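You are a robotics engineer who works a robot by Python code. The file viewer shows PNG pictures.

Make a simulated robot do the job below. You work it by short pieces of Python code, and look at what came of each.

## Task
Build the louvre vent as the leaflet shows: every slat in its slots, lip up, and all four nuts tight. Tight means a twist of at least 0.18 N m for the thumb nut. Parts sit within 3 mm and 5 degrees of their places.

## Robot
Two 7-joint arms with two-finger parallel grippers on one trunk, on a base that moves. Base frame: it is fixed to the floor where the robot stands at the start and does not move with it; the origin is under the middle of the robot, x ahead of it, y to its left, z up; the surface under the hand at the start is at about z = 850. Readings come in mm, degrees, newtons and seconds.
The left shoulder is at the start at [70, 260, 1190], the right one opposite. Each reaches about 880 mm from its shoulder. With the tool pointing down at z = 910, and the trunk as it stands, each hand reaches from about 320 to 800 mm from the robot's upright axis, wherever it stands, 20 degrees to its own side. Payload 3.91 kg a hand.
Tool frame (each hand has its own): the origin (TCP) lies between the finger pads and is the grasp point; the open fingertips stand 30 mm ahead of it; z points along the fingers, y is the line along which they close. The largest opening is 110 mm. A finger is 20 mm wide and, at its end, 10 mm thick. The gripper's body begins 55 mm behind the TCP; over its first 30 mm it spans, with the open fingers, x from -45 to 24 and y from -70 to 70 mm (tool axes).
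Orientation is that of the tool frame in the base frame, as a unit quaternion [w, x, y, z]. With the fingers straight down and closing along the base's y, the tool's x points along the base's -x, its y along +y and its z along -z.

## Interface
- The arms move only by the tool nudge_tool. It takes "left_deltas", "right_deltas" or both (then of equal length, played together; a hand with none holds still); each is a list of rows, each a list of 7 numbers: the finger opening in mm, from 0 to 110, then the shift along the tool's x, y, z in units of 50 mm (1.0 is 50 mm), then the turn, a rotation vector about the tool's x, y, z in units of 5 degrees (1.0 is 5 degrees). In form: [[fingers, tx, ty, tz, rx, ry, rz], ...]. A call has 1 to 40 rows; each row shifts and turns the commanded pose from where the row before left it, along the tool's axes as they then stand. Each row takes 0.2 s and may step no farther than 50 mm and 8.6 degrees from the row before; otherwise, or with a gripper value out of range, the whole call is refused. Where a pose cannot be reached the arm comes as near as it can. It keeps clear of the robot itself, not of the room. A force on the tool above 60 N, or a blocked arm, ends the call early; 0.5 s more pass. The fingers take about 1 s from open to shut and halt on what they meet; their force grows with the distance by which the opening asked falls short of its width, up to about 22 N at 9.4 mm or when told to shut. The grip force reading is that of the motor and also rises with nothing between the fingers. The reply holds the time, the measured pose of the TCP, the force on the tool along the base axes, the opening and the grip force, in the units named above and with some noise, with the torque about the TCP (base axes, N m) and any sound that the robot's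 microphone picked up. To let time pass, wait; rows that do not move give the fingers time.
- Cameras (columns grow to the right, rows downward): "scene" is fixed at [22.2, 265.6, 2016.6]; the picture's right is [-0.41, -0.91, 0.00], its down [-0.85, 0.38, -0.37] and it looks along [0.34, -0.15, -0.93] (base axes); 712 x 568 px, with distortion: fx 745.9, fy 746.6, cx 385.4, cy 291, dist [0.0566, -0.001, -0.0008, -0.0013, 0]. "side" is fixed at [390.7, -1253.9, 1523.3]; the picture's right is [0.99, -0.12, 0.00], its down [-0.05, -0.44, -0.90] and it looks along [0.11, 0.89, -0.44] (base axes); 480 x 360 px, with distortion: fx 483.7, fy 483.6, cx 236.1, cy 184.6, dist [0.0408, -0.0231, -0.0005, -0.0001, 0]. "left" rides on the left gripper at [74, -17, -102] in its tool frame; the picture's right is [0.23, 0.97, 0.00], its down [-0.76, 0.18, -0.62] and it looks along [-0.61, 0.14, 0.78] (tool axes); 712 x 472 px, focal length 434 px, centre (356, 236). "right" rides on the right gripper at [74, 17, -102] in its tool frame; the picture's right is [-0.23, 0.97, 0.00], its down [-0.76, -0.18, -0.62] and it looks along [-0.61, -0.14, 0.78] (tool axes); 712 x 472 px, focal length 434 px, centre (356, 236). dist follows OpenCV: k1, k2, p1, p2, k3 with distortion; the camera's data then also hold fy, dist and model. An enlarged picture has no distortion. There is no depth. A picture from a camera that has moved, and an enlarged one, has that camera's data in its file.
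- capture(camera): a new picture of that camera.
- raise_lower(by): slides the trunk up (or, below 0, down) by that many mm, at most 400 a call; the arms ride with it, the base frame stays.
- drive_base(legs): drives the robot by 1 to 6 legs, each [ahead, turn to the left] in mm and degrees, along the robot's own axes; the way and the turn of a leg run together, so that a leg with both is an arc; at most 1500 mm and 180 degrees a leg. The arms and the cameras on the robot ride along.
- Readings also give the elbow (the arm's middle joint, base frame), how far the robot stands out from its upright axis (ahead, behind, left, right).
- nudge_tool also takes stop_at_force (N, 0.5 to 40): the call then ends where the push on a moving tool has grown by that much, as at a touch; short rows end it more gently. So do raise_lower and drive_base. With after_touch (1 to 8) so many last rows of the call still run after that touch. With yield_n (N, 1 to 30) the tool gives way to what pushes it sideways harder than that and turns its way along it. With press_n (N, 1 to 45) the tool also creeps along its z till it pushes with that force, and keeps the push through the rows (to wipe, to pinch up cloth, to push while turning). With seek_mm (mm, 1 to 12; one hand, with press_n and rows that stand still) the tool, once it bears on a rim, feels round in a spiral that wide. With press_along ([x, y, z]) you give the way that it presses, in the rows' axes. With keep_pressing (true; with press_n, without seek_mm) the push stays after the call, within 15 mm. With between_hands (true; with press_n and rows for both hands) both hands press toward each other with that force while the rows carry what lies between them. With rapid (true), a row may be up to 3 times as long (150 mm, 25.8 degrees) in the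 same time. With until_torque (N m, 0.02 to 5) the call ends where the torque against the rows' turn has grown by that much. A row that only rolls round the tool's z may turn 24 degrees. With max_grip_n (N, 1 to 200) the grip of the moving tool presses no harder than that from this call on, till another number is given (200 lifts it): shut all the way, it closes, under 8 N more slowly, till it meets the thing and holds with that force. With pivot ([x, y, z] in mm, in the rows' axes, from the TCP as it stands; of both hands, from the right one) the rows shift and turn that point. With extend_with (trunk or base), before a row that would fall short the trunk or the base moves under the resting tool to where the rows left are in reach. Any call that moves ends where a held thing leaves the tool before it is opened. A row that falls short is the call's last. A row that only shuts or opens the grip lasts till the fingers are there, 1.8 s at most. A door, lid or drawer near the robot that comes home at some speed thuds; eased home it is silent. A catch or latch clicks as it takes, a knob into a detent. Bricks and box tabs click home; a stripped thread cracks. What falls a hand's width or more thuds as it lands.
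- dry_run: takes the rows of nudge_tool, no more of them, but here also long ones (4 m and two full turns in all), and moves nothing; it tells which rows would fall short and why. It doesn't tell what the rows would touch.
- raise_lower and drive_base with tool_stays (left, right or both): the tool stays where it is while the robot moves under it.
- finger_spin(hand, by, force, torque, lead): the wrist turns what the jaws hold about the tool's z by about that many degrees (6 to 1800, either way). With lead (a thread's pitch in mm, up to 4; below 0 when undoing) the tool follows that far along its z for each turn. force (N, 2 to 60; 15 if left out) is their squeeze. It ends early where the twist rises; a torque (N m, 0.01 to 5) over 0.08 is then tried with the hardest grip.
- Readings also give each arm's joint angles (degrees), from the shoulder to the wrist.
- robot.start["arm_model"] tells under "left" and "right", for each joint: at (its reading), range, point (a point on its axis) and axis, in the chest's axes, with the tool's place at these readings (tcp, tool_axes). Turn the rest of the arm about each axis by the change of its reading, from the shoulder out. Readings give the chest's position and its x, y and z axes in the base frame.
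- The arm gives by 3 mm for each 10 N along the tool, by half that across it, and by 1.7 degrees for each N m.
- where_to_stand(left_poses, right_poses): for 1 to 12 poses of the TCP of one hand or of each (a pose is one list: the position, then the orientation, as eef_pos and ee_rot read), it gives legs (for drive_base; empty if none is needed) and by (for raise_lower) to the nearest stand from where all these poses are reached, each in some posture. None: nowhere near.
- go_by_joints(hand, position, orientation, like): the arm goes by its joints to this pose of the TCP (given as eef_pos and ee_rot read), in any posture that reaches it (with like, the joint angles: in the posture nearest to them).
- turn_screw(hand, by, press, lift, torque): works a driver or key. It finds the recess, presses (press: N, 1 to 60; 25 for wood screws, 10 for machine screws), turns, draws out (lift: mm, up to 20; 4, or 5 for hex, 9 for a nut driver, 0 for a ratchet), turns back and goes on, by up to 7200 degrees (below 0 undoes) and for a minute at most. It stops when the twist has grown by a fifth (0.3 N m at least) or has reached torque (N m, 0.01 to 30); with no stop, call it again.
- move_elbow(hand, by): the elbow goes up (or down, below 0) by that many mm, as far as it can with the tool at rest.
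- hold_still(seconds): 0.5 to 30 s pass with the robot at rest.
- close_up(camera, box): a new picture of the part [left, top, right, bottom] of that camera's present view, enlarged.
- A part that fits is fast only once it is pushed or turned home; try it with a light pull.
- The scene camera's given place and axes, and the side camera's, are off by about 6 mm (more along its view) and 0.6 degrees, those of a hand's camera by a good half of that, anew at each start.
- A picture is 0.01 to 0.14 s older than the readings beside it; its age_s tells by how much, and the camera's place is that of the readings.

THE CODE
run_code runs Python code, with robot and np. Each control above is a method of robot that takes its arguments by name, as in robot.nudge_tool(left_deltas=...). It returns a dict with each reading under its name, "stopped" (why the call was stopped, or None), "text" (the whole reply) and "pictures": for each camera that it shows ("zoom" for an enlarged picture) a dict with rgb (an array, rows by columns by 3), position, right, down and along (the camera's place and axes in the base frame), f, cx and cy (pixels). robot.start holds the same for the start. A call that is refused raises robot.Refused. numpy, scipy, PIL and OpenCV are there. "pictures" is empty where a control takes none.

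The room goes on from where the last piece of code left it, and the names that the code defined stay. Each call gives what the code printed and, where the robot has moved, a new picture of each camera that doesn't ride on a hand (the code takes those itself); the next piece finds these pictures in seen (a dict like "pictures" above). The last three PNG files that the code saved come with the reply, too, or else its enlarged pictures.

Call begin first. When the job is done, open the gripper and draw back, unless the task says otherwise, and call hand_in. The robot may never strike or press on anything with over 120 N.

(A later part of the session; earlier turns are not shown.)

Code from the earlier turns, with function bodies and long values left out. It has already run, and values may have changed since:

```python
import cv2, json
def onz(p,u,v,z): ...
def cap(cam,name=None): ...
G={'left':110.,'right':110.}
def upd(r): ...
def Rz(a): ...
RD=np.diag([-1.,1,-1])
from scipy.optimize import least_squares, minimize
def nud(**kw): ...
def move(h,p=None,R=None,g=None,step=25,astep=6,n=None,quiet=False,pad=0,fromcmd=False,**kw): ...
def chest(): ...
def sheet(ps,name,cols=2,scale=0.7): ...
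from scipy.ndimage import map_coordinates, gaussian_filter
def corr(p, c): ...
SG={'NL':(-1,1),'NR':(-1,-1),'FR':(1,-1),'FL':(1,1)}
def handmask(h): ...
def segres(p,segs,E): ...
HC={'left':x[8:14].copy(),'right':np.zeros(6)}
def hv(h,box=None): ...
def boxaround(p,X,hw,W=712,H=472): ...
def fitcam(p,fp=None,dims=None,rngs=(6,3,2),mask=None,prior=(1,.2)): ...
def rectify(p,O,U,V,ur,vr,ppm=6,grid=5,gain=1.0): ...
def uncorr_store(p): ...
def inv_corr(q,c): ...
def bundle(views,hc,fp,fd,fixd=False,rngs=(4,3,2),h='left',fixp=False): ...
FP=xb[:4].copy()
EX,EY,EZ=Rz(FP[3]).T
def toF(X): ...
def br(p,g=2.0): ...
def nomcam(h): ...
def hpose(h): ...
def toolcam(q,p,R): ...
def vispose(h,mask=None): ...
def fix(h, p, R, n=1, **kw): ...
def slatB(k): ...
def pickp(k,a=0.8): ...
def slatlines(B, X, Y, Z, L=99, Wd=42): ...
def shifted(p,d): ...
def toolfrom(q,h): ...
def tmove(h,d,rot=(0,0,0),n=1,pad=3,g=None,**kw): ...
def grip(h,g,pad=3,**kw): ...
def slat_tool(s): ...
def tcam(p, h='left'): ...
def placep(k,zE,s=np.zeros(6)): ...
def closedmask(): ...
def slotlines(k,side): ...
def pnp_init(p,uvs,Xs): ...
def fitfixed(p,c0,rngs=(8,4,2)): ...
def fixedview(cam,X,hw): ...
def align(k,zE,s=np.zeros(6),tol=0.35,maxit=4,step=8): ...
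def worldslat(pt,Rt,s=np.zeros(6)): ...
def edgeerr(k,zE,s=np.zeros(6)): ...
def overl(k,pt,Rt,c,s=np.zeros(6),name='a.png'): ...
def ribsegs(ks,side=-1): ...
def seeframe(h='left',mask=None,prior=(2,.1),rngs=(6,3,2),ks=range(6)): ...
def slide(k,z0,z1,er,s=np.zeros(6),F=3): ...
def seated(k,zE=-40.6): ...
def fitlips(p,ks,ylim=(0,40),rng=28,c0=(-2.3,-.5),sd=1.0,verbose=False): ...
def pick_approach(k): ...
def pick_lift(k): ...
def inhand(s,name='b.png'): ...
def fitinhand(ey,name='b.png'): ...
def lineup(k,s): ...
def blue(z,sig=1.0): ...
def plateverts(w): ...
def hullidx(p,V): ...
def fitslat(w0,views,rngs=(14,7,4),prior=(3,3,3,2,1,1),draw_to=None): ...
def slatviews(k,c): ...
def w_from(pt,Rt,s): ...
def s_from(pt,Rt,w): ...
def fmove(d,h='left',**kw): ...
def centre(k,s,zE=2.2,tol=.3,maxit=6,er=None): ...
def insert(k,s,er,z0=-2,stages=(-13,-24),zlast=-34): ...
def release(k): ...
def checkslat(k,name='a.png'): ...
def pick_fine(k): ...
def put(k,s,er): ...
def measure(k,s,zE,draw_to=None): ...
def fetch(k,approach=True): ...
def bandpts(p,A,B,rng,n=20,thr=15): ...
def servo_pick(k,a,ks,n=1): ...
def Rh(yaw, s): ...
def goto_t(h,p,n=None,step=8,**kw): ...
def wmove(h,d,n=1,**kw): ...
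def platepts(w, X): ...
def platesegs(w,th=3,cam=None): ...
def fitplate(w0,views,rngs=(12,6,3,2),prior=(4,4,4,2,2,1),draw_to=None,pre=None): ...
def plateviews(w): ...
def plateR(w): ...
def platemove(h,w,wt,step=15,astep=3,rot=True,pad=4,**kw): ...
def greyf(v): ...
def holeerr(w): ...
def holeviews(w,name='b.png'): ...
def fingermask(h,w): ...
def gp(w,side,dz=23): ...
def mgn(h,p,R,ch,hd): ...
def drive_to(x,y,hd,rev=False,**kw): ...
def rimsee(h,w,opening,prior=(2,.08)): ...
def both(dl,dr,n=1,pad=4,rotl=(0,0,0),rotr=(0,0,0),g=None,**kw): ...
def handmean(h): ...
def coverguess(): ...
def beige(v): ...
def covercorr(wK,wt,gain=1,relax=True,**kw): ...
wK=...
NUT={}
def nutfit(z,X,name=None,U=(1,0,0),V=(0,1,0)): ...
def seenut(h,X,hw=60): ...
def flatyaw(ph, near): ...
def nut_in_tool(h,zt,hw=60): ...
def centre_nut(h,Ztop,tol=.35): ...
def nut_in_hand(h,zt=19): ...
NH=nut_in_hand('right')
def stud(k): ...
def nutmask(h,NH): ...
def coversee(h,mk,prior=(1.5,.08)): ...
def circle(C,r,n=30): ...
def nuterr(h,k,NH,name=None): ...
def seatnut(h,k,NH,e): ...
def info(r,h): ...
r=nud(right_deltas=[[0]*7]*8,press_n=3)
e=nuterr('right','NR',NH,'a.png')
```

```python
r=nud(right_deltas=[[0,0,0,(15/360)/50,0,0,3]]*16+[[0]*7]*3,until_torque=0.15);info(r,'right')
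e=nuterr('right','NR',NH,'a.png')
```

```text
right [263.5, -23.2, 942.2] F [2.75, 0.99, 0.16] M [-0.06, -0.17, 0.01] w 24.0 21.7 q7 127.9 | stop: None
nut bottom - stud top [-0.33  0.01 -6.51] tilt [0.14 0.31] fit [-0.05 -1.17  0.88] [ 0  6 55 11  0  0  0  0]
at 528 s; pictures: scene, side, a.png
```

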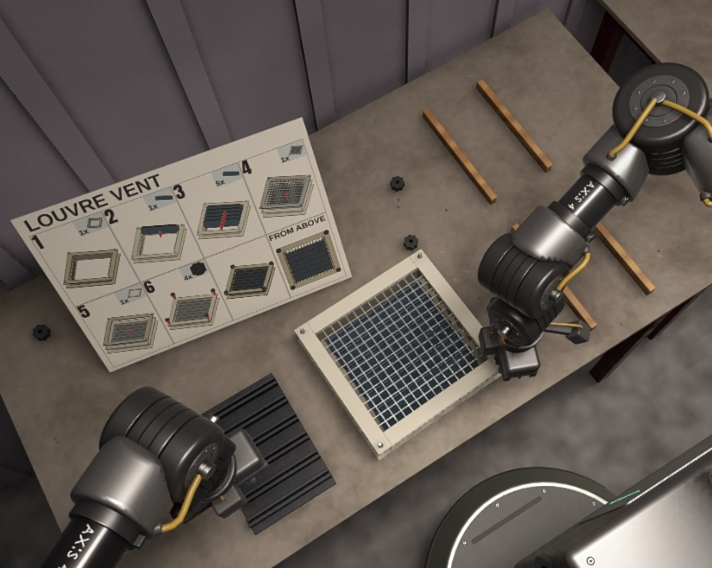

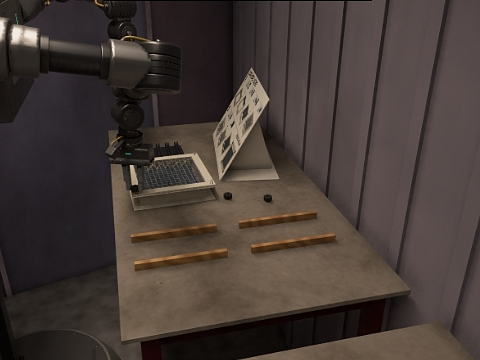

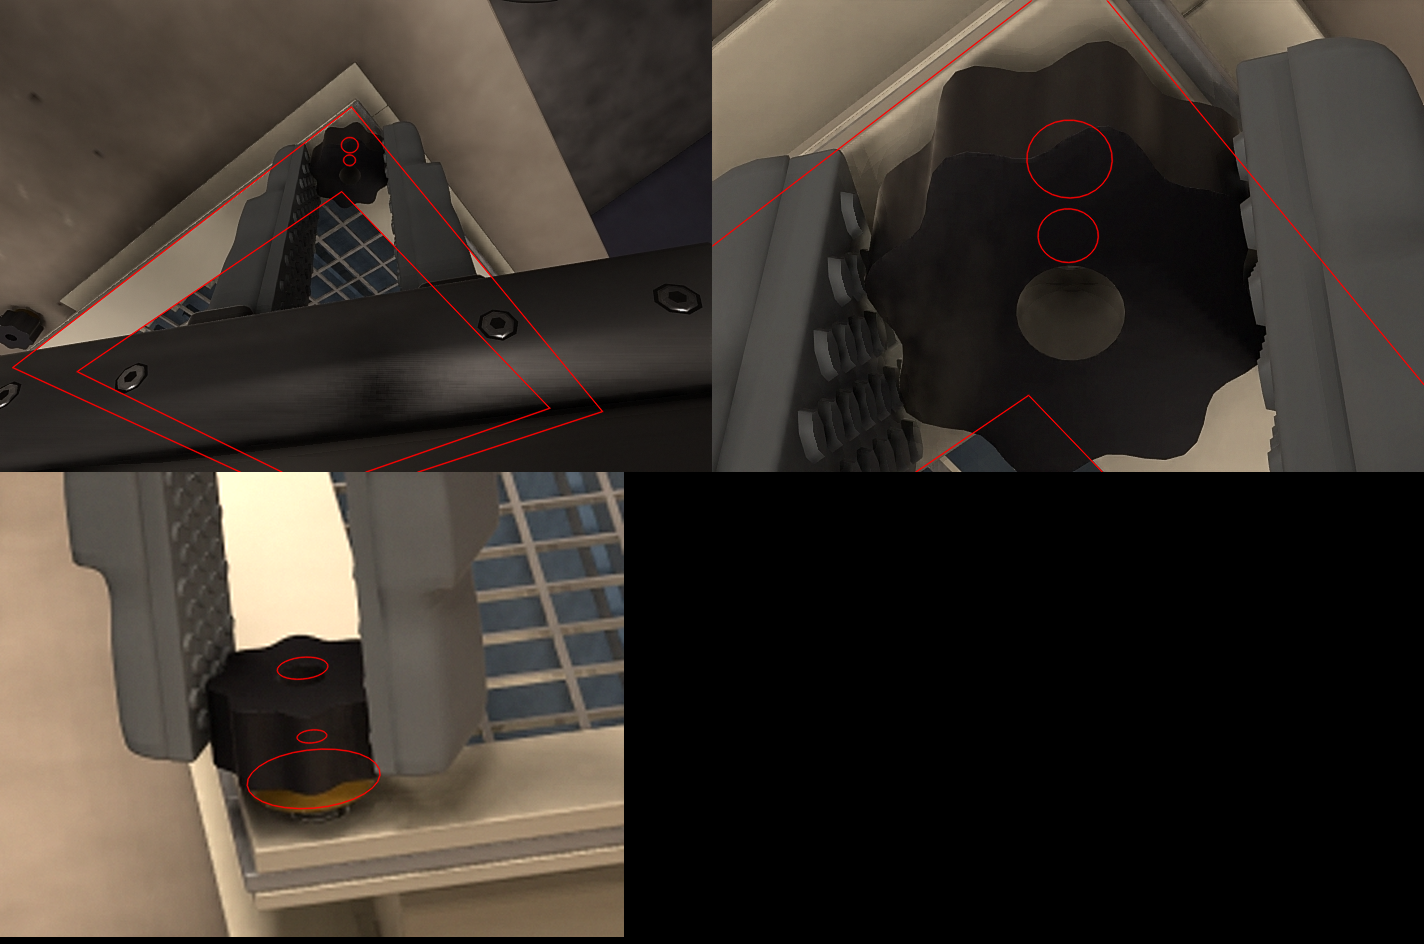

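```python
r=wmove('right',[0.4,0.15,0]);info(r,'right')
r=upd(robot.finger_spin(hand='right',by=1800,force=15,torque=0.26,lead=1.0));info(r,'right');print(r['text'][:600])
G['right']=r['right_gripper_width']
e=nuterr('right','NR',NH,'a.png')
```

```text
right [263.6, -23.2, 942.1] F [-0.53, -0.28, 0.52] M [-0.12, -0.13, -0.01] w 24.0 22.0 q7 127.5 | stop: None
right [263.5, -23.7, 938.6] F [-0.15, 0.0, 0.27] M [0.0, 0.01, 0.03] w 38.3 0.1 q7 144.9 | stop: None
    {'fingers rolled': 1100.0, 'strokes': 7}
time: 595.0
left_eef_pos: [227.2, 399.5, 1078.8]
left_ee_rot: [0.0, 0.996, 0.087, 0.0]
left_contact_force: [-0.3, 0.4, 1.1]
left_mean force: [0.1, 0.09, -0.05]
left_moment: [-0.01, 0.01, 0.0]
left_gripper_width: 35.6
left_finger_force: 0.1
left_joint angles: [109.4, 64.3, -120.0, 128.3, -75.2, -1.1, -24.7]
left_elbow: [76.1, 567.6, 1406.2]
right_eef_pos: [263.5, -23.7, 938.6]
right_ee_rot: [0.004, -0.455, 0.891, -0.002]
right_contact_force: [-0.4, 0.5, -0.6]
right_mean force: [-0.15, 0.0, 0.27]
right_moment: [0.0, 0.01, 0.03]
right_gripper_width: 38.3
right_finger_force: 0.1
right_joint angles
nut bottom - stud top [-0.03 -1.41 -9.27] tilt [ 0.55 -0.02] fit [-0.35 -0.66 -0.06] [23  0  0  4  0  0  0  0]
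at 595 s; pictures: scene, side, a.png
```

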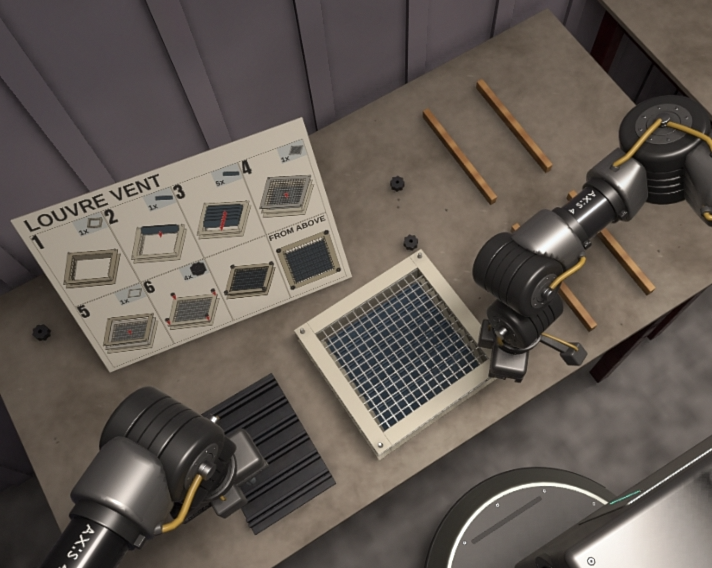

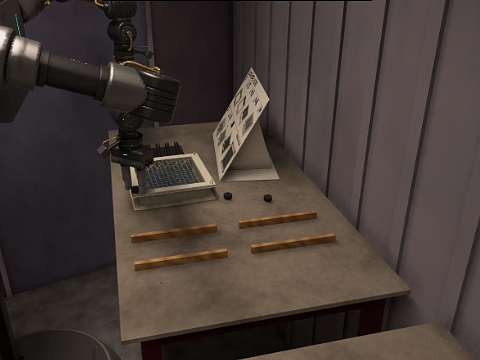

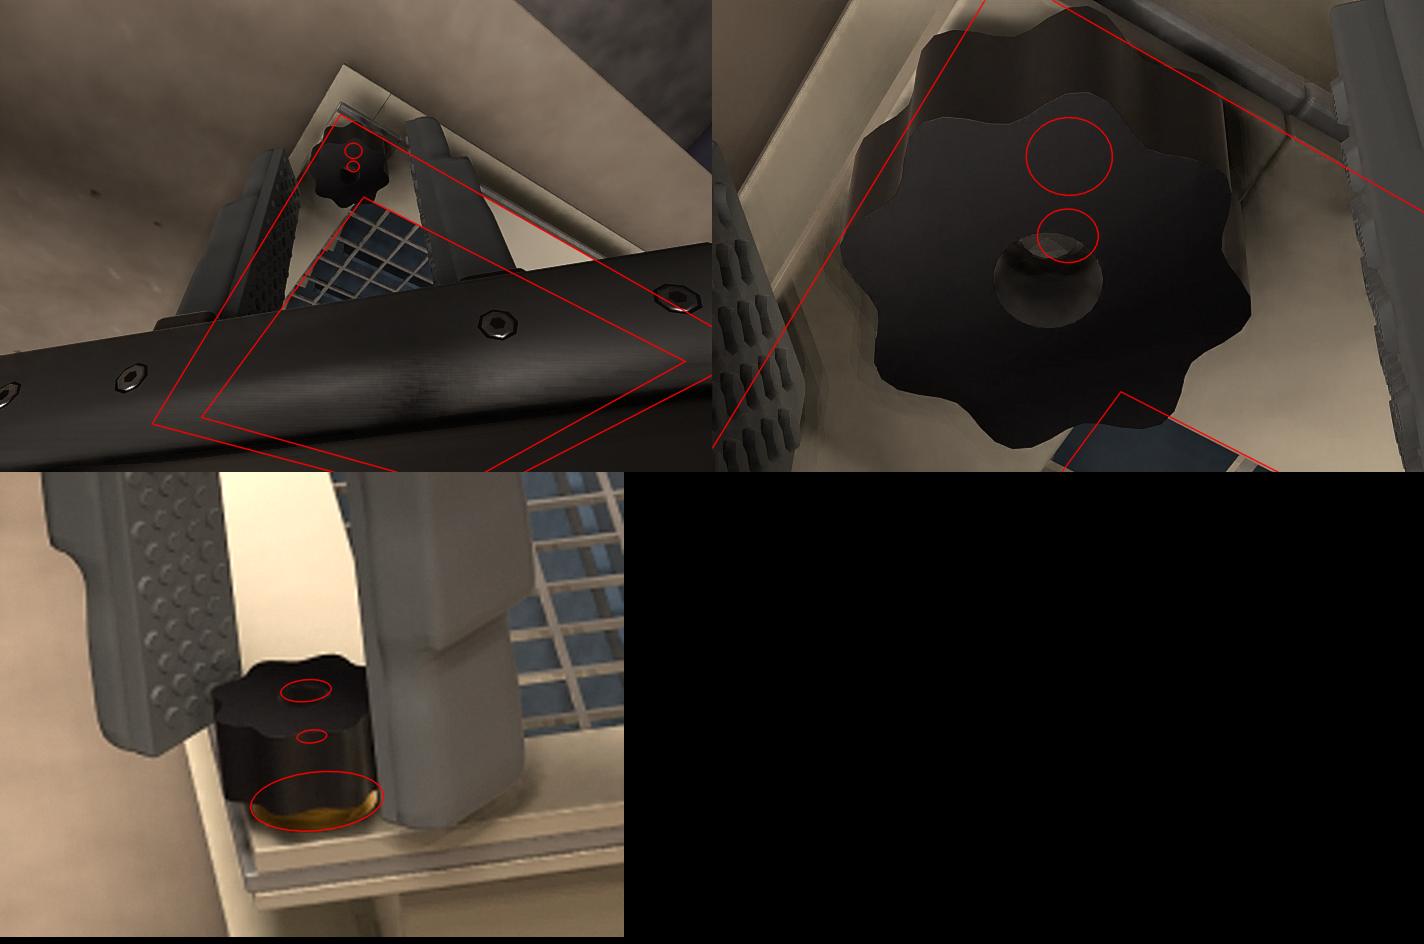

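```python
print(r['text'][600:]);print(list(r.keys()))
zd=fixedview('side',stud('NR'),12)
sheet([rectify(zd,stud('NR')-[0,0,18],EX,EZ,(-20,20),(-8,36),ppm=16,gain=2.2)],'a.png',1,1)
```

```text
: [71.8, 1.8, -100.6, 103.9, -83.7, -20.9, 144.9]
right_elbow: [343.5, -238.8, 1238.2]
trunk travel left (down, up): [-870.0, 70.0]
robot x, y, heading: [-109.6, -48.6, 6.3]
stands out: [501.0, 284.0, 666.0, 323.0]
chest position: [-108.7, -45.0, 1359.6]
chest axes: [[0.9938, 0.1113, -0.0002], [-0.1113, 0.9938, -0.0002], [0.0001, 0.0002, 1.0]]
fingers rolled: 1100.0
strokes: 7
['stopped', 'text', 'time', 'left_eef_pos', 'left_ee_rot', 'left_contact_force', 'left_mean force', 'left_moment', 'left_gripper_width', 'left_finger_force', 'left_joint angles', 'left_elbow', 'right_eef_pos', 'right_ee_rot', 'right_contact_force', 'right_mean force', 'right_moment', 'right_gripper_width', 'right_finger_force', 'right_joint angles', 'right_elbow', 'trunk travel left (down, up)', 'robot x, y, heading', 'stands out', 'chest position', 'chest axes', 'fingers rolled', 'strokes', 'pictures']
at 595 s; pictures: a.png
```

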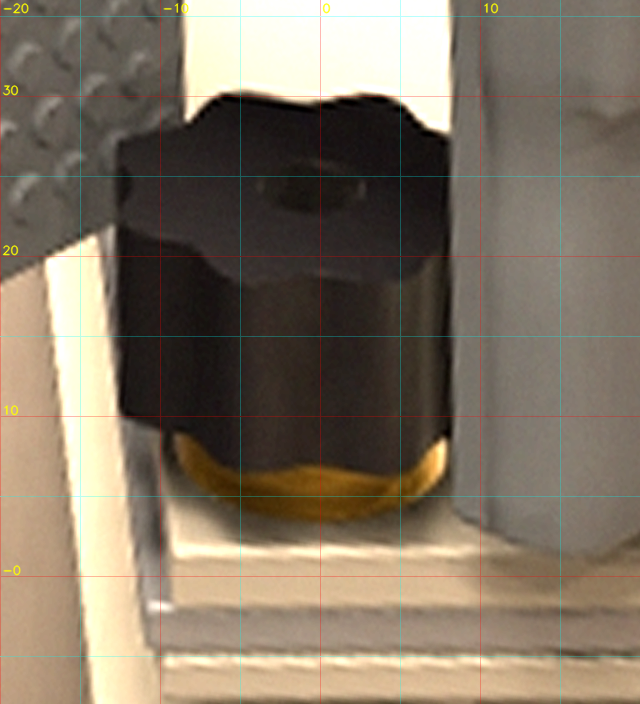

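```python
r=upd(robot.finger_spin(hand='right',by=900,force=15,torque=0.26,lead=1.0));info(r,'right');print(r['right_joint angles'],r['time'])
G['right']=r['right_gripper_width']
def nutside(k,name='a.png'):
    zd=fixedview('side',stud(k),12)
    im=rectify(zd,stud(k)-[0,0,18],EX,EZ,(-20,20),(-8,36),ppm=14,gain=2.2)
    if name: sheet([im],name,1,1)
    return im
nutside('NR');
```

```text
right [263.8, -23.2, 939.9] F [-0.19, 0.15, 0.03] M [-0.01, -0.03, -0.01] w 38.2 0.1 q7 73.7 | stop: the twist at the wrist rose to the torque asked for
    {'fingers rolled': 286.0, 'strokes': 4}
[73.1, 1.6, -102.3, 104.3, -81.9, -19.8, 73.7] 630.1
at 630 s; pictures: scene, side, a.png
```

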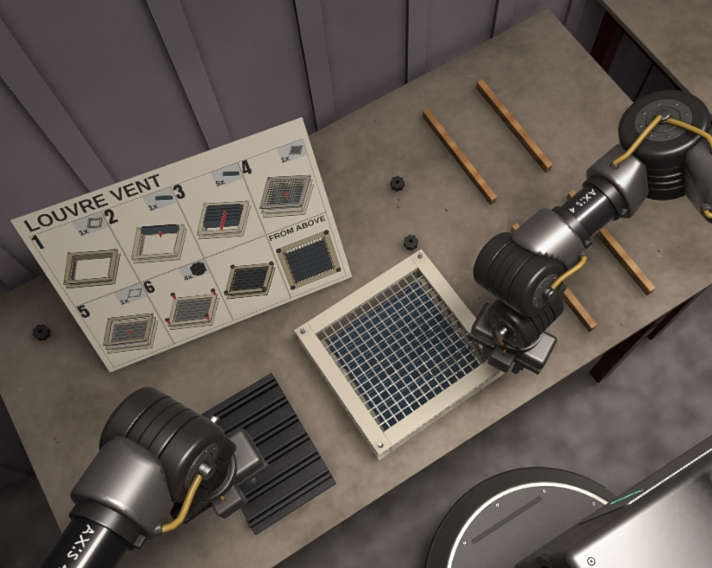

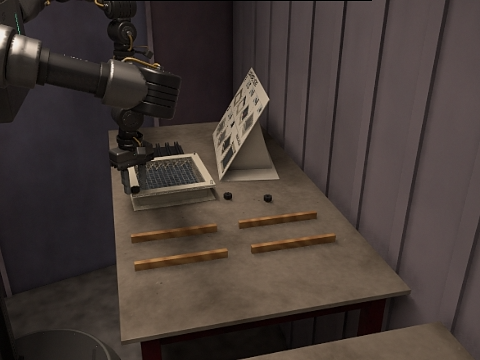

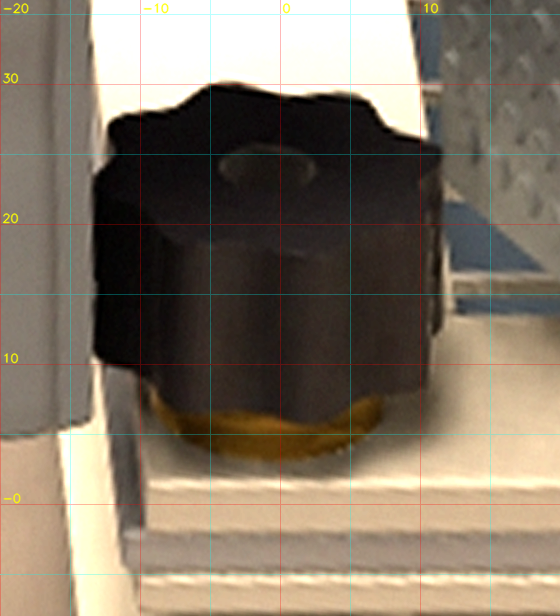

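```python
ZSEAT=FP[2]+24
def nutangle(h,zt):
    C,ph,R0,rh,im=nut_in_tool(h,zt);R=hpose(h)[1]
    # lobe direction in the base frame
    d=R@np.array([np.cos(np.radians(ph)),-np.sin(np.radians(ph)),0]);return C,ph,np.degrees(np.arctan2(d[1],d[0]))%45,R0,rh,im
def proof(h,target=.28,maxdeg=40):
    zt=handmean(h)[0][2]-ZSEAT-.5
    C,ph,a0,R0,rh,im=nutangle(h,zt);print('before',C,ph,round(a0,1),R0,round(rh,2))
    rot=-(ph-22.5)   # turn about tool z that squares the pads to two lobes
    if abs(rot)>2 or np.abs(C-[0,0,19]).max()>.8:
        n=max(1,int(np.ceil(abs(rot)/8)))
        r=tmove(h,[0,0,0],rot=(0,0,rot),n=n)
        for i in range(4):
            zt=handmean(h)[0][2]-ZSEAT-.5
            C,ph,a1,R0,rh,im=nutangle(h,zt);print('  set',C,ph,round(a1,1),R0,round(rh,2))
            if np.abs(C[:2]).max()<.6 and abs(C[2]-19)<1.5: break
            tmove(h,(C-[0,0,19])*.8)
    grip(h,29,pad=1);r=grip(h,0,pad=4)
    Ms=[]
    for i in range(maxdeg):
        r=tmove(h,[0,0,0],rot=(0,0,1.0),pad=2)
        m=np.mean([r[h+'_moment'][2]]+[upd(robot.hold_still(seconds=.5))[h+'_moment'][2] for j in range(2 if r[h+'_moment'][2]>.15 else 0)])
        Ms.append(round(float(m),2))
        if m>=target or r[h+'_gripper_width']>25.3: break
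    print('Mz',Ms,'w',r[h+'_gripper_width'],'F',r[h+'_mean force'],{k:v for k,v in r.items() if 'sound' in k})
    C,ph,a2,R0,rh,im2=nutangle(h,C[2]);print('loaded',ph,round(a2,1))
    grip(h,38,pad=2)
    C,ph,a3,R0,rh,im3=nutangle(h,C[2]);print('after',C,ph,round(a3,1),'nut turned cw by',round((a0-a3+22.5)%45-22.5,1))
    return [im,im2,im3]
ims=proof('right');sheet(ims,'a.png',3,1)
```

```text
before [-7.   -2.79 20.83] 39.5 30.3 11.2 3.74
  set [-5.38  7.77 20.49] 21.5 29.4 11.6 4.33
  set [-0.75  2.07 19.15] 32.5 40.4 11.2 4.01
  set [-0.11  1.3  18.93] 19.0 26.8 11.7 3.56
  set [-1.06  1.12 20.19] 23.5 31.4 11.3 3.06
grip right 30.9 3.0 [4.88, 4.87, 0.46] [0.15, -0.09, -0.02] None {}
grip right 23.4 21.8 [5.55, 6.15, 2.31] [0.21, -0.13, -0.04] None {}
Mz [0.12, 0.14, 0.16, 0.21, 0.19, 0.21, 0.21, 0.2, 0.23, 0.2, 0.19, 0.16, 0.25, 0.23, 0.25, 0.19, 0.18, 0.22, 0.23, 0.28, 0.28] w 23.2 F [4.28, 6.12, 4.17] {}
loaded 22.0 9.4
grip right 38.3 0.0 [0.1, 0.24, -0.02] [-0.02, 0.02, 0.0] None {}
after [-2.73 -3.91 20.19] 18.0 5.5 nut turned cw by -20.1
at 674 s; pictures: scene, side, a.png
```

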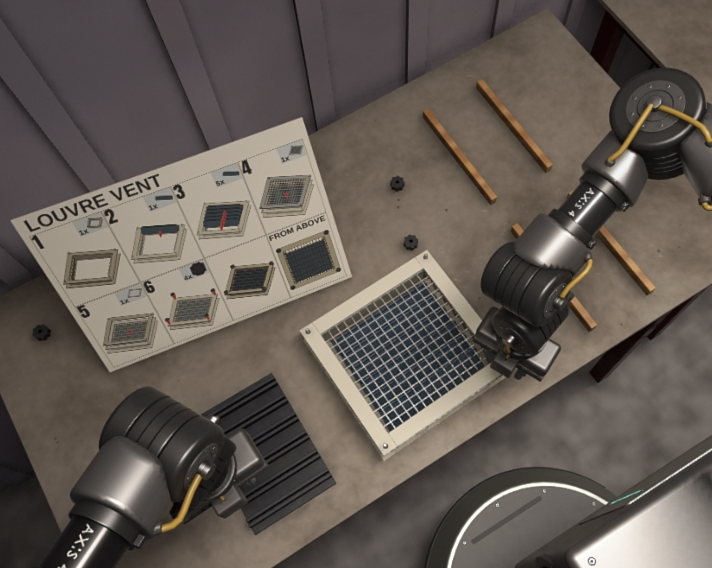

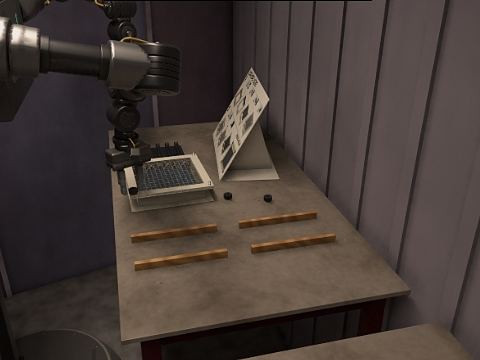

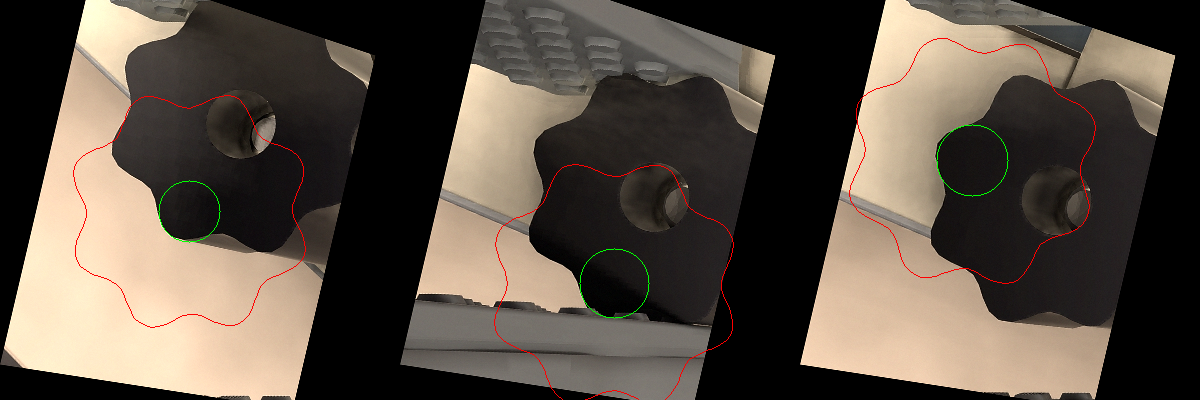

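```python
r=wmove('right',[0,0,45],n=3)
def nutfit(z,X,name=None,U=(1,0,0),V=(0,1,0)):
    ppm=10;Hh=25;im=rectify(z,X,U,V,(-Hh,Hh),(-Hh,Hh),ppm=ppm,grid=0).astype(float)
    valid=cv2.erode((im.sum(2)>0).astype(np.uint8),np.ones((9,9),np.uint8))
    lg=np.log(gaussian_filter(im,(1.3,1.3,0))+10).mean(2);gy,gx=np.gradient(lg);gx*=valid;gy*=valid
    mag=np.hypot(gx,gy)+1e-9;sat=np.minimum(mag,.04)/.04
    c2=sat*(gx*gx-gy*gy)/mag**2;s2=sat*2*gx*gy/mag**2
    c2=gaussian_filter(c2,1.0);s2=gaussian_filter(s2,1.0)
    th=np.radians(np.arange(0,360,1.5))
    def contour(ph,sc):
        r=(120+10*np.cos(8*(th-np.radians(ph))))*sc
        P=np.c_[r*np.cos(th),-r*np.sin(th)];Q=np.c_[34*sc*np.cos(th[::2]),-34*sc*np.sin(th[::2])]
        def nrm(P):
            t=np.roll(P,-1,0)-np.roll(P,1,0);t/=np.linalg.norm(t,axis=1)[:,None];return np.c_[t[:,1],-t[:,0]]
        return np.r_[P,Q],np.r_[nrm(P),nrm(Q)]
    best=None;N=Hh*ppm;yy,xx=np.mgrid[:2*N,:2*N]
    for ph in np.arange(0,45,3.):
        P,Nn=contour(ph,1);k1=np.zeros((271,271));k2=k1.copy();ix=np.round(P+135).astype(int)
        np.add.at(k1,(ix[:,1],ix[:,0]),Nn[:,0]**2-Nn[:,1]**2);np.add.at(k2,(ix[:,1],ix[:,0]),2*Nn[:,0]*Nn[:,1])
        S=cv2.filter2D(c2,-1,k1,borderType=cv2.BORDER_CONSTANT)+cv2.filter2D(s2,-1,k2,borderType=cv2.BORDER_CONSTANT)
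        S[np.hypot(xx-N,yy-N)>110]=-9;i=np.unravel_index(np.argmax(S),S.shape)
        if best is None or S[i]>best[0]: best=(S[i],i[1],i[0],ph)
    x=np.array([best[1],best[2],best[3],1.],float)
    for rng in (5,3,2):
        P,Nn=contour(x[2],x[3]);P=P+x[:2];s=np.arange(-rng,rng+.1,.25)
        Sx=P[:,0,None]+s*Nn[:,0,None];Sy=P[:,1,None]+s*Nn[:,1,None]
        gr=np.abs(map_coordinates(gx,[Sy,Sx],order=3)*Nn[:,0,None]+map_coordinates(gy,[Sy,Sx],order=3)*Nn[:,1,None])
        i=gr.argmax(1);ok=(gr.max(1)>.012)&(i>0)&(i<len(s)-1);T=P+s[i,None]*Nn
        so=least_squares(lambda x:((contour(x[2],x[3])[0]+x[:2]-T)*Nn).sum(1)[ok],x,loss='cauchy',f_scale=.7,x_scale=[1,1,.5,.01]);x=so.x
    qual=float((np.abs(so.fun)<1.2).sum()/len(P))
    C=np.array(X,float)+np.array(U)*((x[0]+.5)/ppm-Hh)+np.array(V)*(Hh-(x[1]+.5)/ppm)
    out=np.clip(im*2,0,255).astype(np.uint8).copy();P,_=contour(x[2],x[3]);P=P+x[:2]
    for p_ in P[::2]: cv2.circle(out,(int(round(p_[0])),int(round(p_[1]))),1,(255,0,0),-1)
    return C,x[2]%45,x[3],qual,out
def nut_in_tool(h,zt,hw=80,xy=(0,0)):
    t=tcam({'f':433.7,'cx':356.,'cy':236.},h);X=[xy[0],xy[1],zt]
    z=tcam(hv(h,boxaround(t,X,hw)),h)
    C,ph,sc,qual,im=nutfit(z,X,U=(1,0,0),V=(0,-1,0))
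    o=t['position'];Cs=o+(C-o)/sc
    return C,Cs,ph,qual,im
zt=handmean('right')[0][2]-ZSEAT
C,Cs,ph,qual,im=nut_in_tool('right',zt);print(C,Cs,ph,qual)
sheet([im],'b.png',1,1)
wK0=wK.copy();FP0=FP.copy()
wK=fitplate(wK+[-4,-7,0,0,0,0],plateviews(wK),prior=(8,8,.3,.1,.1,2),rngs=(12,8,4,2),pre=beige,draw_to='a.png');print(wK-wK0)
```

```text
[ 4.1  -3.24 63.74] [ 4.53 -3.1  62.64] 19.73186999406623 0.9083333333333333
plate [346.78 100.69 900.94   0.05  -0.03   9.66] [309, 305] 0.13
[-5.09 -7.38 -0.08  0.02 -0.06 -0.4 ]
at 675 s; pictures: scene, side, b.png, a.png
```

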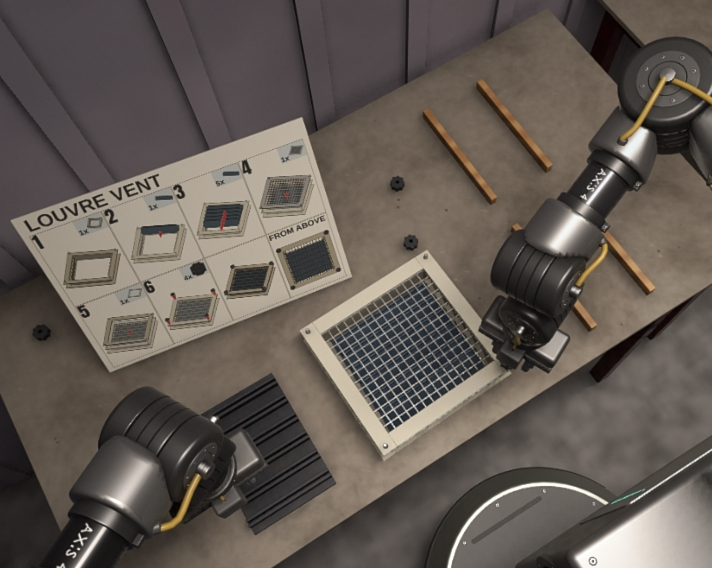

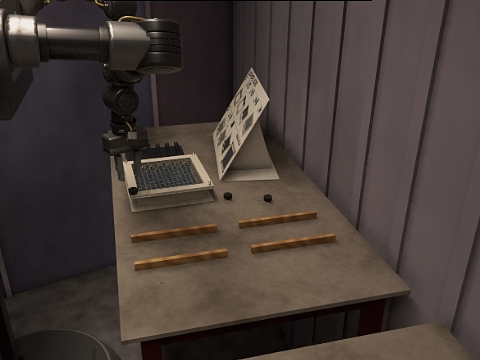

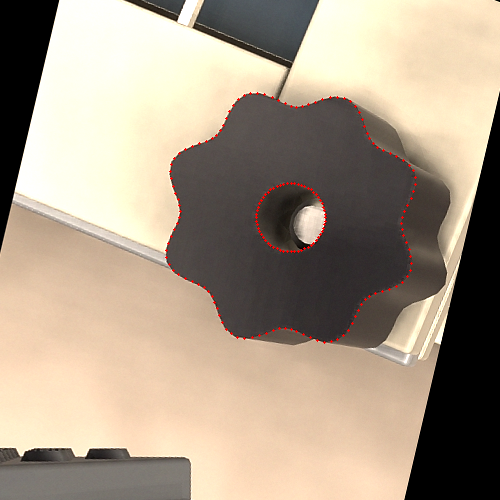

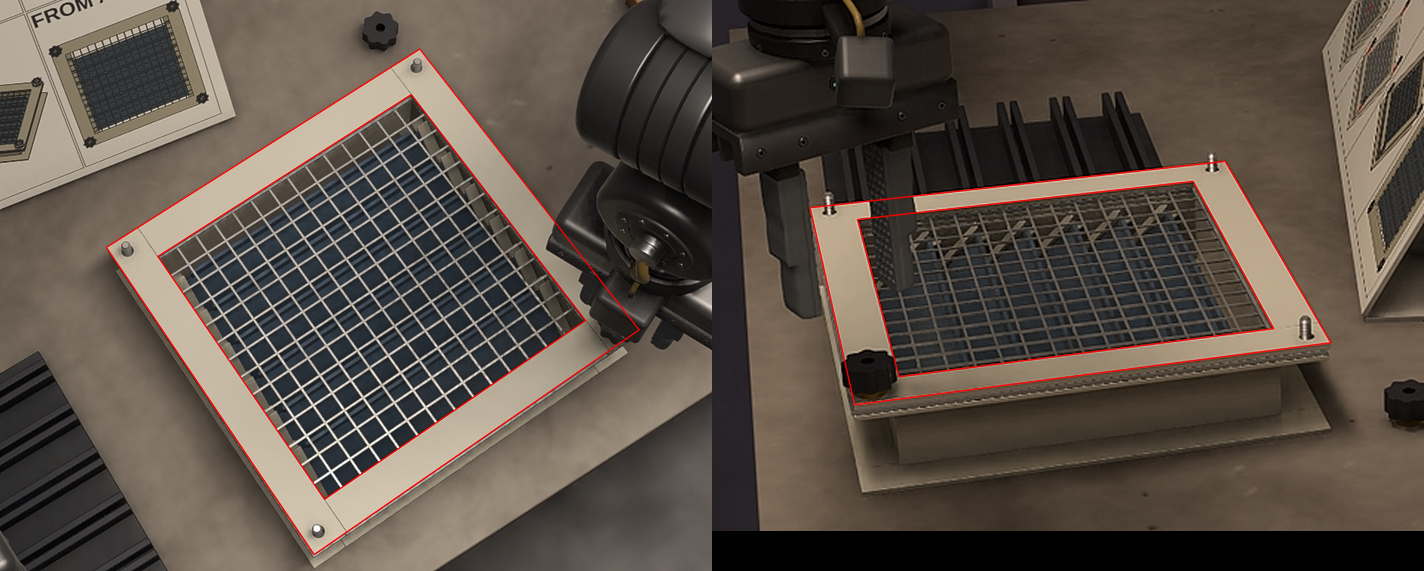

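```python
FP=np.array(FP0,float)+np.array([wK[0]-wK0[0],wK[1]-wK0[1],0,wK[5]-wK0[5]]);EX,EY,EZ=Rz(FP[3]).T
print(FP,{k:stud(k) for k in SG})
def seenut(h,X,hw=60):
    f=hv(h);z=hv(h,boxaround(f,X,hw));a,R,b=hpose(h);z=shifted(z,(a-b)/2)
    C,ph,sc,qual,im=nutfit(z,X)
    o=z['position'];Cs=o+(C-o)/sc
    print('nut',C,'scaled',Cs,'ph',round(ph,1),'sc',round(sc,3),'q',round(qual,2))
    return C,Cs,ph,qual,im,(a+b)/2,R
def centre_nut(h,Ztop,tol=.35,xy=(0,0),zg=19):
    for i in range(7):
        pt,R=handmean(h);zt=pt[2]-Ztop
        C,Cs,ph,qual,im=nut_in_tool(h,zt,xy=xy);print('nut in tool',C,Cs,round(ph,1),round(qual,2))
        assert qual>.55 and np.abs(C-Cs).max()<4,'bad fit'
        if abs(C[0])<tol and abs(C[1])<.7 and abs(zt-zg)<1: break
        d=C-[0,0,zg];xy=(0,0)
        if zt>45 and np.hypot(*C[:2])>2.5: d[2]=min(d[2],zt-42)
        r=tmove(h,d*(1 if np.abs(d).max()>1.5 else .8),n=max(1,int(np.linalg.norm(d)/6)),stop_at_force=4)
        assert not r['stopped']
    return C,ph,im
def nut_in_hand(h,zt=19):
    for i in range(2):
        C,Cs,ph,qual,im=nut_in_tool(h,zt);zt=Cs[2]
    print('nut in hand',C,Cs,round(ph,1),round(qual,2));assert qual>.5
    return Cs,im
holeviews(wK,'b.png')
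cap('scene','a.png')
r=upd(robot.hold_still(seconds=.5));print(r['text'])
```

```text
[346.46 100.93 893.93   9.45] {'NL': array([220.22, 195.49, 911.93]), 'NR': array([257.67, -29.42, 911.93]), 'FR': array([472.71,   6.38, 911.93]), 'FL': array([435.26, 231.29, 911.93])}
time: 675.9
left_eef_pos: [227.4, 399.7, 1080.6]
left_ee_rot: [0.0, 0.996, 0.087, 0.0]
left_contact_force: [-0.2, -0.3, -0.2]
left_mean force: [-0.05, 0.27, -0.01]
left_moment: [0.01, 0.02, -0.01]
left_gripper_width: 35.6
left_finger_force: 0.1
left_joint angles: [108.6, 64.2, -120.3, 128.0, -74.5, -1.9, -25.0]
left_elbow: [77.6, 565.4, 1413.2]
right_eef_pos: [252.4, -27.4, 981.5]
right_ee_rot: [-0.001, 0.874, -0.486, 0.005]
right_contact_force: [-0.2, -0.3, -0.5]
right_mean force: [0.31, -0.04, 0.01]
right_moment: [-0.02, 0.01, 0.02]
right_gripper_width: 38.3
right_finger_force: 0.1
right_joint angles: [86.9, -1.6, -113.2, 113.0, -70.0, -12.1, 87.8]
right_elbow: [360.6, -217.4, 1331.2]
trunk travel left (down, up): [-872.0, 68.0]
robot x, y, heading: [-109.6, -48.5, 6.3]
stands out: [514.0, 284.0, 666.0, 323.0]
chest position: [-108.4, -46.4, 1365.3]
chest axes: [[0.9938, 0.1113, -0.0001], [-0.1113, 0.9938, -0.0002], [0.0001, 0.0002, 1.0]]
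at 676 s; pictures: scene, side, b.png, a.png
```

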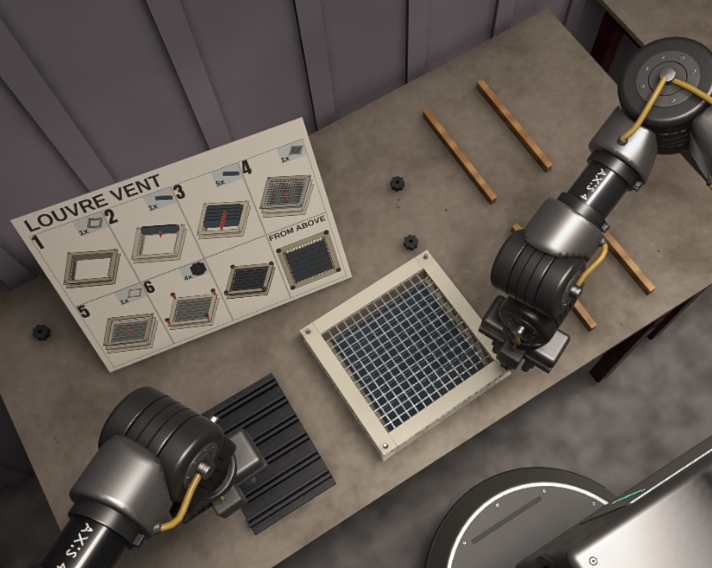

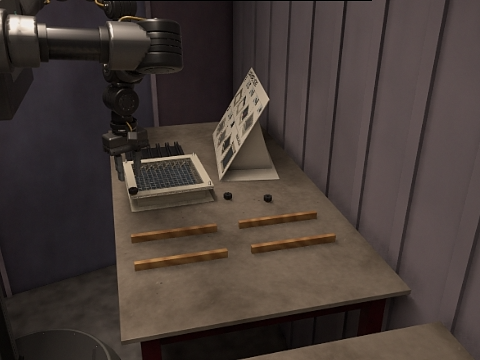

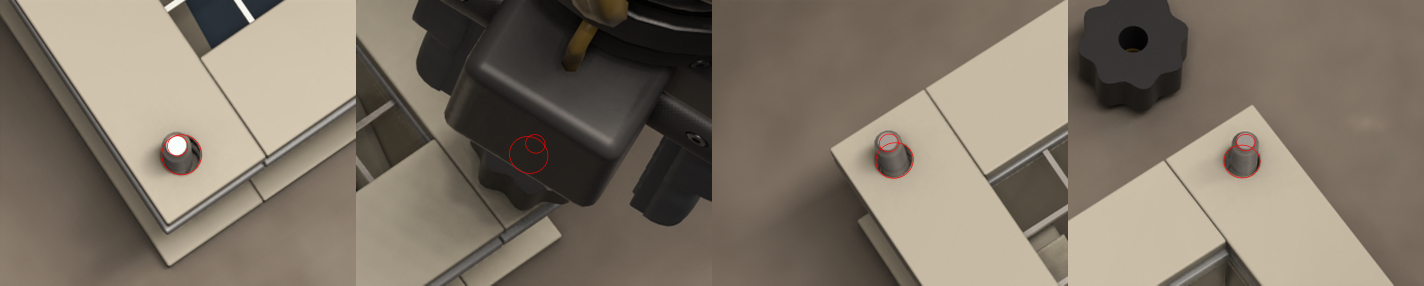

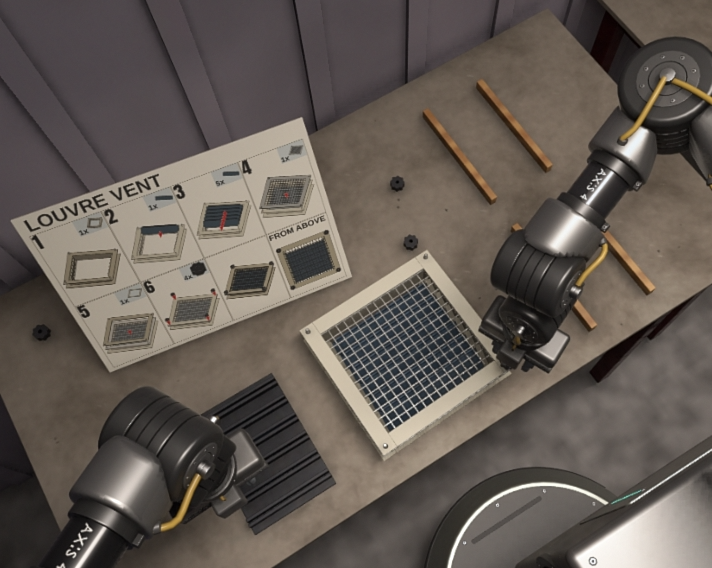

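```python
def chestat(x,y,hd,z=1360): return np.array([x+1,y+2,z])
ch,hd=chest();print(ch,hd)
for b in [(-109.6,-48.5,6.3),(-20,-40,6.3),(20,0,6.3),(20,80,6.3),(20,200,6.3),(0,300,0),(-40,300,0)]:
    ch=chestat(*b);out={}
    for nm,P in (('n1',NUT[1]+[0,0,20]),('n2',NUT[2]+[0,0,20]),('n4',NUT[4]+[0,0,20]),('FR',stud('FR')+[0,0,25]),('FL',stud('FL')+[0,0,25]),('NL',stud('NL')+[0,0,25]),('NR',stud('NR')+[0,0,25])):
        out[nm]=(mgn('left',P,Rz(-180)@RD,ch,b[2]),mgn('right',P,Rz(180)@RD,ch,b[2]))
    print(b,out)
```

```text
[-108.4  -46.4 1365.3] 6.3
(-109.6, -48.5, 6.3) {'n1': (-19, -11), 'n2': (-95, -67), 'n4': (-134, -417), 'FR': (9, 14), 'FL': (21, -72), 'NL': (19, -33), 'NR': (15, 19)}
(-20, -40, 6.3) {'n1': (12, 16), 'n2': (-43, -14), 'n4': (-75, -378), 'FR': (17, 20), 'FL': (21, -52), 'NL': (4, -43), 'NR': (9, 13)}
(20, 0, 6.3) {'n1': (10, 20), 'n2': (-39, 18), 'n4': (-38, -334), 'FR': (13, 21), 'FL': (21, -24), 'NL': (1, -35), 'NR': (1, 12)}
(20, 80, 6.3) {'n1': (-6, 21), 'n2': (-59, 20), 'n4': (-15, -273), 'FR': (1, 21), 'FL': (21, 5), 'NL': (7, -7), 'NR': (-20, 4)}
(20, 200, 6.3) {'n1': (-70, 22), 'n2': (-125, 22), 'n4': (18, -188), 'FR': (-59, 20), 'FL': (17, 20), 'NL': (0, 4), 'NR': (-76, -12)}
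(0, 300, 0) {'n1': (-107, 22), 'n2': (-163, 21), 'n4': (21, -160), 'FR': (-95, 21), 'FL': (10, 21), 'NL': (-10, 6), 'NR': (-96, 4)}
(-40, 300, 0) {'n1': (-119, 22), 'n2': (-180, -4), 'n4': (1, -176), 'FR': (-103, 21), 'FL': (9, 21), 'NL': (0, 11), 'NR': (-108, 10)}
at 676 s; pictures: none, as the robot has not moved
```

```python
for b in [(20,30,15),(20,30,6.3),(20,30,-5),(20,30,-15),(20,30,-25),(20,30,-35),(20,60,-25),(-110,0,0),(-110,0,10),(-140,0,10)]:
    ch=chestat(*b);out={}
    for nm,P in (('n1',NUT[1]+[0,0,20]),('n2',NUT[2]+[0,0,20]),('n4',NUT[4]+[0,0,20]),('FR',stud('FR')+[0,0,25]),('FL',stud('FL')+[0,0,25]),('NL',stud('NL')+[0,0,25]),('NR',stud('NR')+[0,0,25])):
        out[nm]=(mgn('left',P,Rz(-180)@RD,ch,b[2]),mgn('right',P,Rz(180)@RD,ch,b[2]))
    print(b,out)
```

```text
(20, 30, 15) {'n1': (-18, 22), 'n2': (-76, 21), 'n4': (-53, -267), 'FR': (0, 21), 'FL': (21, 7), 'NL': (8, -5), 'NR': (-17, 4)}
(20, 30, 6.3) {'n1': (5, 21), 'n2': (-51, 19), 'n4': (-29, -311), 'FR': (9, 21), 'FL': (21, -7), 'NL': (2, -24), 'NR': (0, 9)}
(20, 30, -5) {'n1': (19, 14), 'n2': (-6, -7), 'n4': (0, -369), 'FR': (20, 18), 'FL': (20, -51), 'NL': (-13, -48), 'NR': (3, 11)}
(20, 30, -15) {'n1': (21, 1), 'n2': (19, -48), 'n4': (22, -419), 'FR': (21, 6), 'FL': (17, -89), 'NL': (-33, -68), 'NR': (8, 7)}
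(20, 30, -25) {'n1': (22, -37), 'n2': (21, -79), 'n4': (31, -462), 'FR': (21, -14), 'FL': (11, -116), 'NL': (-49, -84), 'NR': (12, 3)}
(20, 30, -35) {'n1': (22, -75), 'n2': (22, -123), 'n4': (42, -492), 'FR': (20, -53), 'FL': (6, -140), 'NL': (-46, -27), 'NR': (10, 0)}
(20, 60, -25) {'n1': (22, -24), 'n2': (21, -67), 'n4': (30, -438), 'FR': (21, 0), 'FL': (11, -107), 'NL': (-42, -72), 'NR': (10, 7)}
(-110, 0, 0) {'n1': (-12, -16), 'n2': (-87, -76), 'n4': (-100, -414), 'FR': (13, 11), 'FL': (21, -72), 'NL': (15, -28), 'NR': (13, 20)}
(-110, 0, 10) {'n1': (-51, 16), 'n2': (-123, -44), 'n4': (-129, -361), 'FR': (-17, 20), 'FL': (20, -26), 'NL': (20, 0), 'NR': (5, 20)}
(-140, 0, 10) {'n1': (-66, -3), 'n2': (-142, -62), 'n4': (-149, -374), 'FR': (-31, 19), 'FL': (20, -44), 'NL': (20, 1), 'NR': (5, 20)}
at 676 s; pictures: none, as the robot has not moved
```

```python
r=move('right',[270,-120,1080],Rz(120)@RD,g=42)
r=drive_to(20,30,6.3)
print(r['text'])
```

```text
right [ 269.6 -119.  1079.6] rv [  0.42  -0.14 120.15] F [-1.3, -0.1, 0.2] M [0.02, 0.03, 0.02] w 42.2 0.1 q [ 103.   14. -110.  132.  -69.   -1.   91.]
{"right joints allow a turn about the tool's z of": [80.0, -260.0]}
   err [-0.4  1.  -0.4] [0.27 0.24 0.16]
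[0, np.float64(24.903703498528472)] None [-108.8, -46.0, 31.6]
[np.float64(151.52032866912612), 0] None [20.5, 32.6, 31.4]
[0, -25.099999999999994] None [22.5, 34.4, 7.6]
time: 683.8
left_eef_pos: [348.6, 485.6, 1080.9]
left_ee_rot: [-0.001, 0.995, 0.098, -0.001]
left_contact_force: [-0.4, -0.1, 0.3]
left_moment: [-0.01, -0.02, 0.03]
left_gripper_width: 35.6
left_finger_force: 0.0
left_joint angles: [110.5, 64.4, -120.2, 128.8, -75.5, -0.4, -24.4]
left_elbow: [193.7, 652.7, 1406.4]
right_eef_pos: [402.8, -32.8, 1080.0]
right_ee_rot: [0.0, 0.872, -0.49, -0.003]
right_contact_force: [0.8, -0.3, 0.6]
right_moment: [-0.01, 0.03, -0.01]
right_gripper_width: 42.2
right_finger_force: 0.1
right_joint angles: [103.3, 14.0, -110.2, 131.8, -68.6, -1.2, 91.4]
right_elbow: [495.9, -230.6, 1432.1]
trunk travel left (down, up): [-866.0, 74.0]
robot x, y, heading: [22.5, 34.4, 7.6]
stands out: [508.0, 284.0, 665.0, 403.0]
chest position: [23.1, 34.3, 1356.0]
chest axes: [[0.9912, 0.1323, -0.0004], [-0.1323, 0.9912, 0.0006], [0.0005, -0.0005, 1.0]]
at 684 s; pictures: scene, side
```

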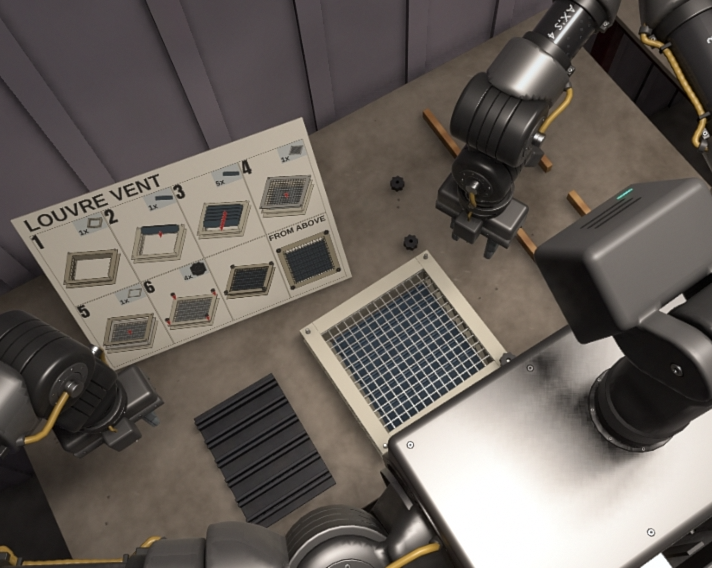

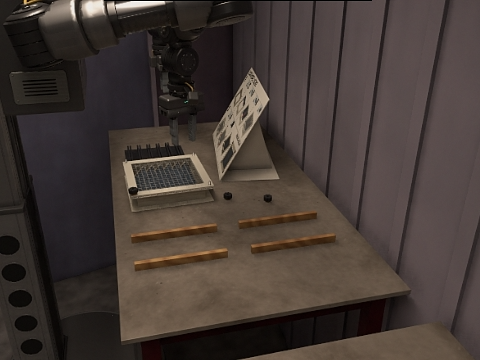

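```python
sc=corr(cap('scene'),HC['scene'])
print('leaflet',onz(sc,303,118,1115),onz(sc,351,277,855),onz(sc,12,220,1115),onz(sc,110,371,855))
PH={};ims=[]
for k in (1,2):
    z=fixedview('scene',NUT[k],18)
    C,ph,s,qual,im=nutfit(z,[NUT[k][0],NUT[k][1],867]);print(k,C,ph,s,qual);PH[k]=ph;ims.append(im)
sheet(ims,'a.png',2,.8)
yaw=flatyaw(PH[2],115);print(yaw)
h='right'
r=move(h,[NUT[2][0],NUT[2][1],1020],Rz(yaw)@RD,g=42)
r=move(h,[NUT[2][0],NUT[2][1],930],Rz(yaw)@RD,pad=2)
C,Cs,ph,qual,im,pt,R=seenut(h,[NUT[2][0],NUT[2][1],867])
sheet([hv(h)['rgb'],im],'b.png',2,1)
```

```text
leaflet [ 661.01  119.75 1115.  ] [512.54 126.38 855.  ] [ 673.78  538.4  1115.  ] [525.62 543.96 855.  ]
1 [525.33   7.97 867.  ] 32.395068804286836 0.9941837096367042 0.8361111111111111
2 [640.1  -19.84 867.  ] 15.581488182930624 0.9947910039277978 0.825
128.08148818293063
right [ 640.5  -17.5 1023.6] rv [  0.28   0.   127.9 ] F [-0.5, -0.1, 0.3] M [-0.01, 0.0, -0.01] w 42.2 0.1 q [  95.    8. -120.   71.  -64.   15.   34.]
{"right joints allow a turn about the tool's z of": [150.0, -220.0]}
   err [-0.51  2.12  3.6 ] [ 0.1   0.21 -0.19]
right [641.2 -20.3 927.3] rv [ -0.43   0.14 128.41] F [0.4, 0.0, 0.5] M [-0.03, 0.0, 0.01] w 42.2 0.0 q [  87.    5. -126.   63.  -56.   13.   32.]
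{'left_mean force': [-0.32, -0.4, -0.12], 'right_mean force': [0.27, -0.04, 0.14], "right joints allow a turn about the tool's z of": [160.0, -210.0]}
   err [ 0.19 -0.68 -2.7 ] [-0.25 -0.26  0.33]
nut [640.08 -20.07 867.  ] scaled [640.2  -20.33 867.64] ph 15.4 sc 1.004 q 0.89
at 688 s; pictures: scene, side, a.png, b.png
```

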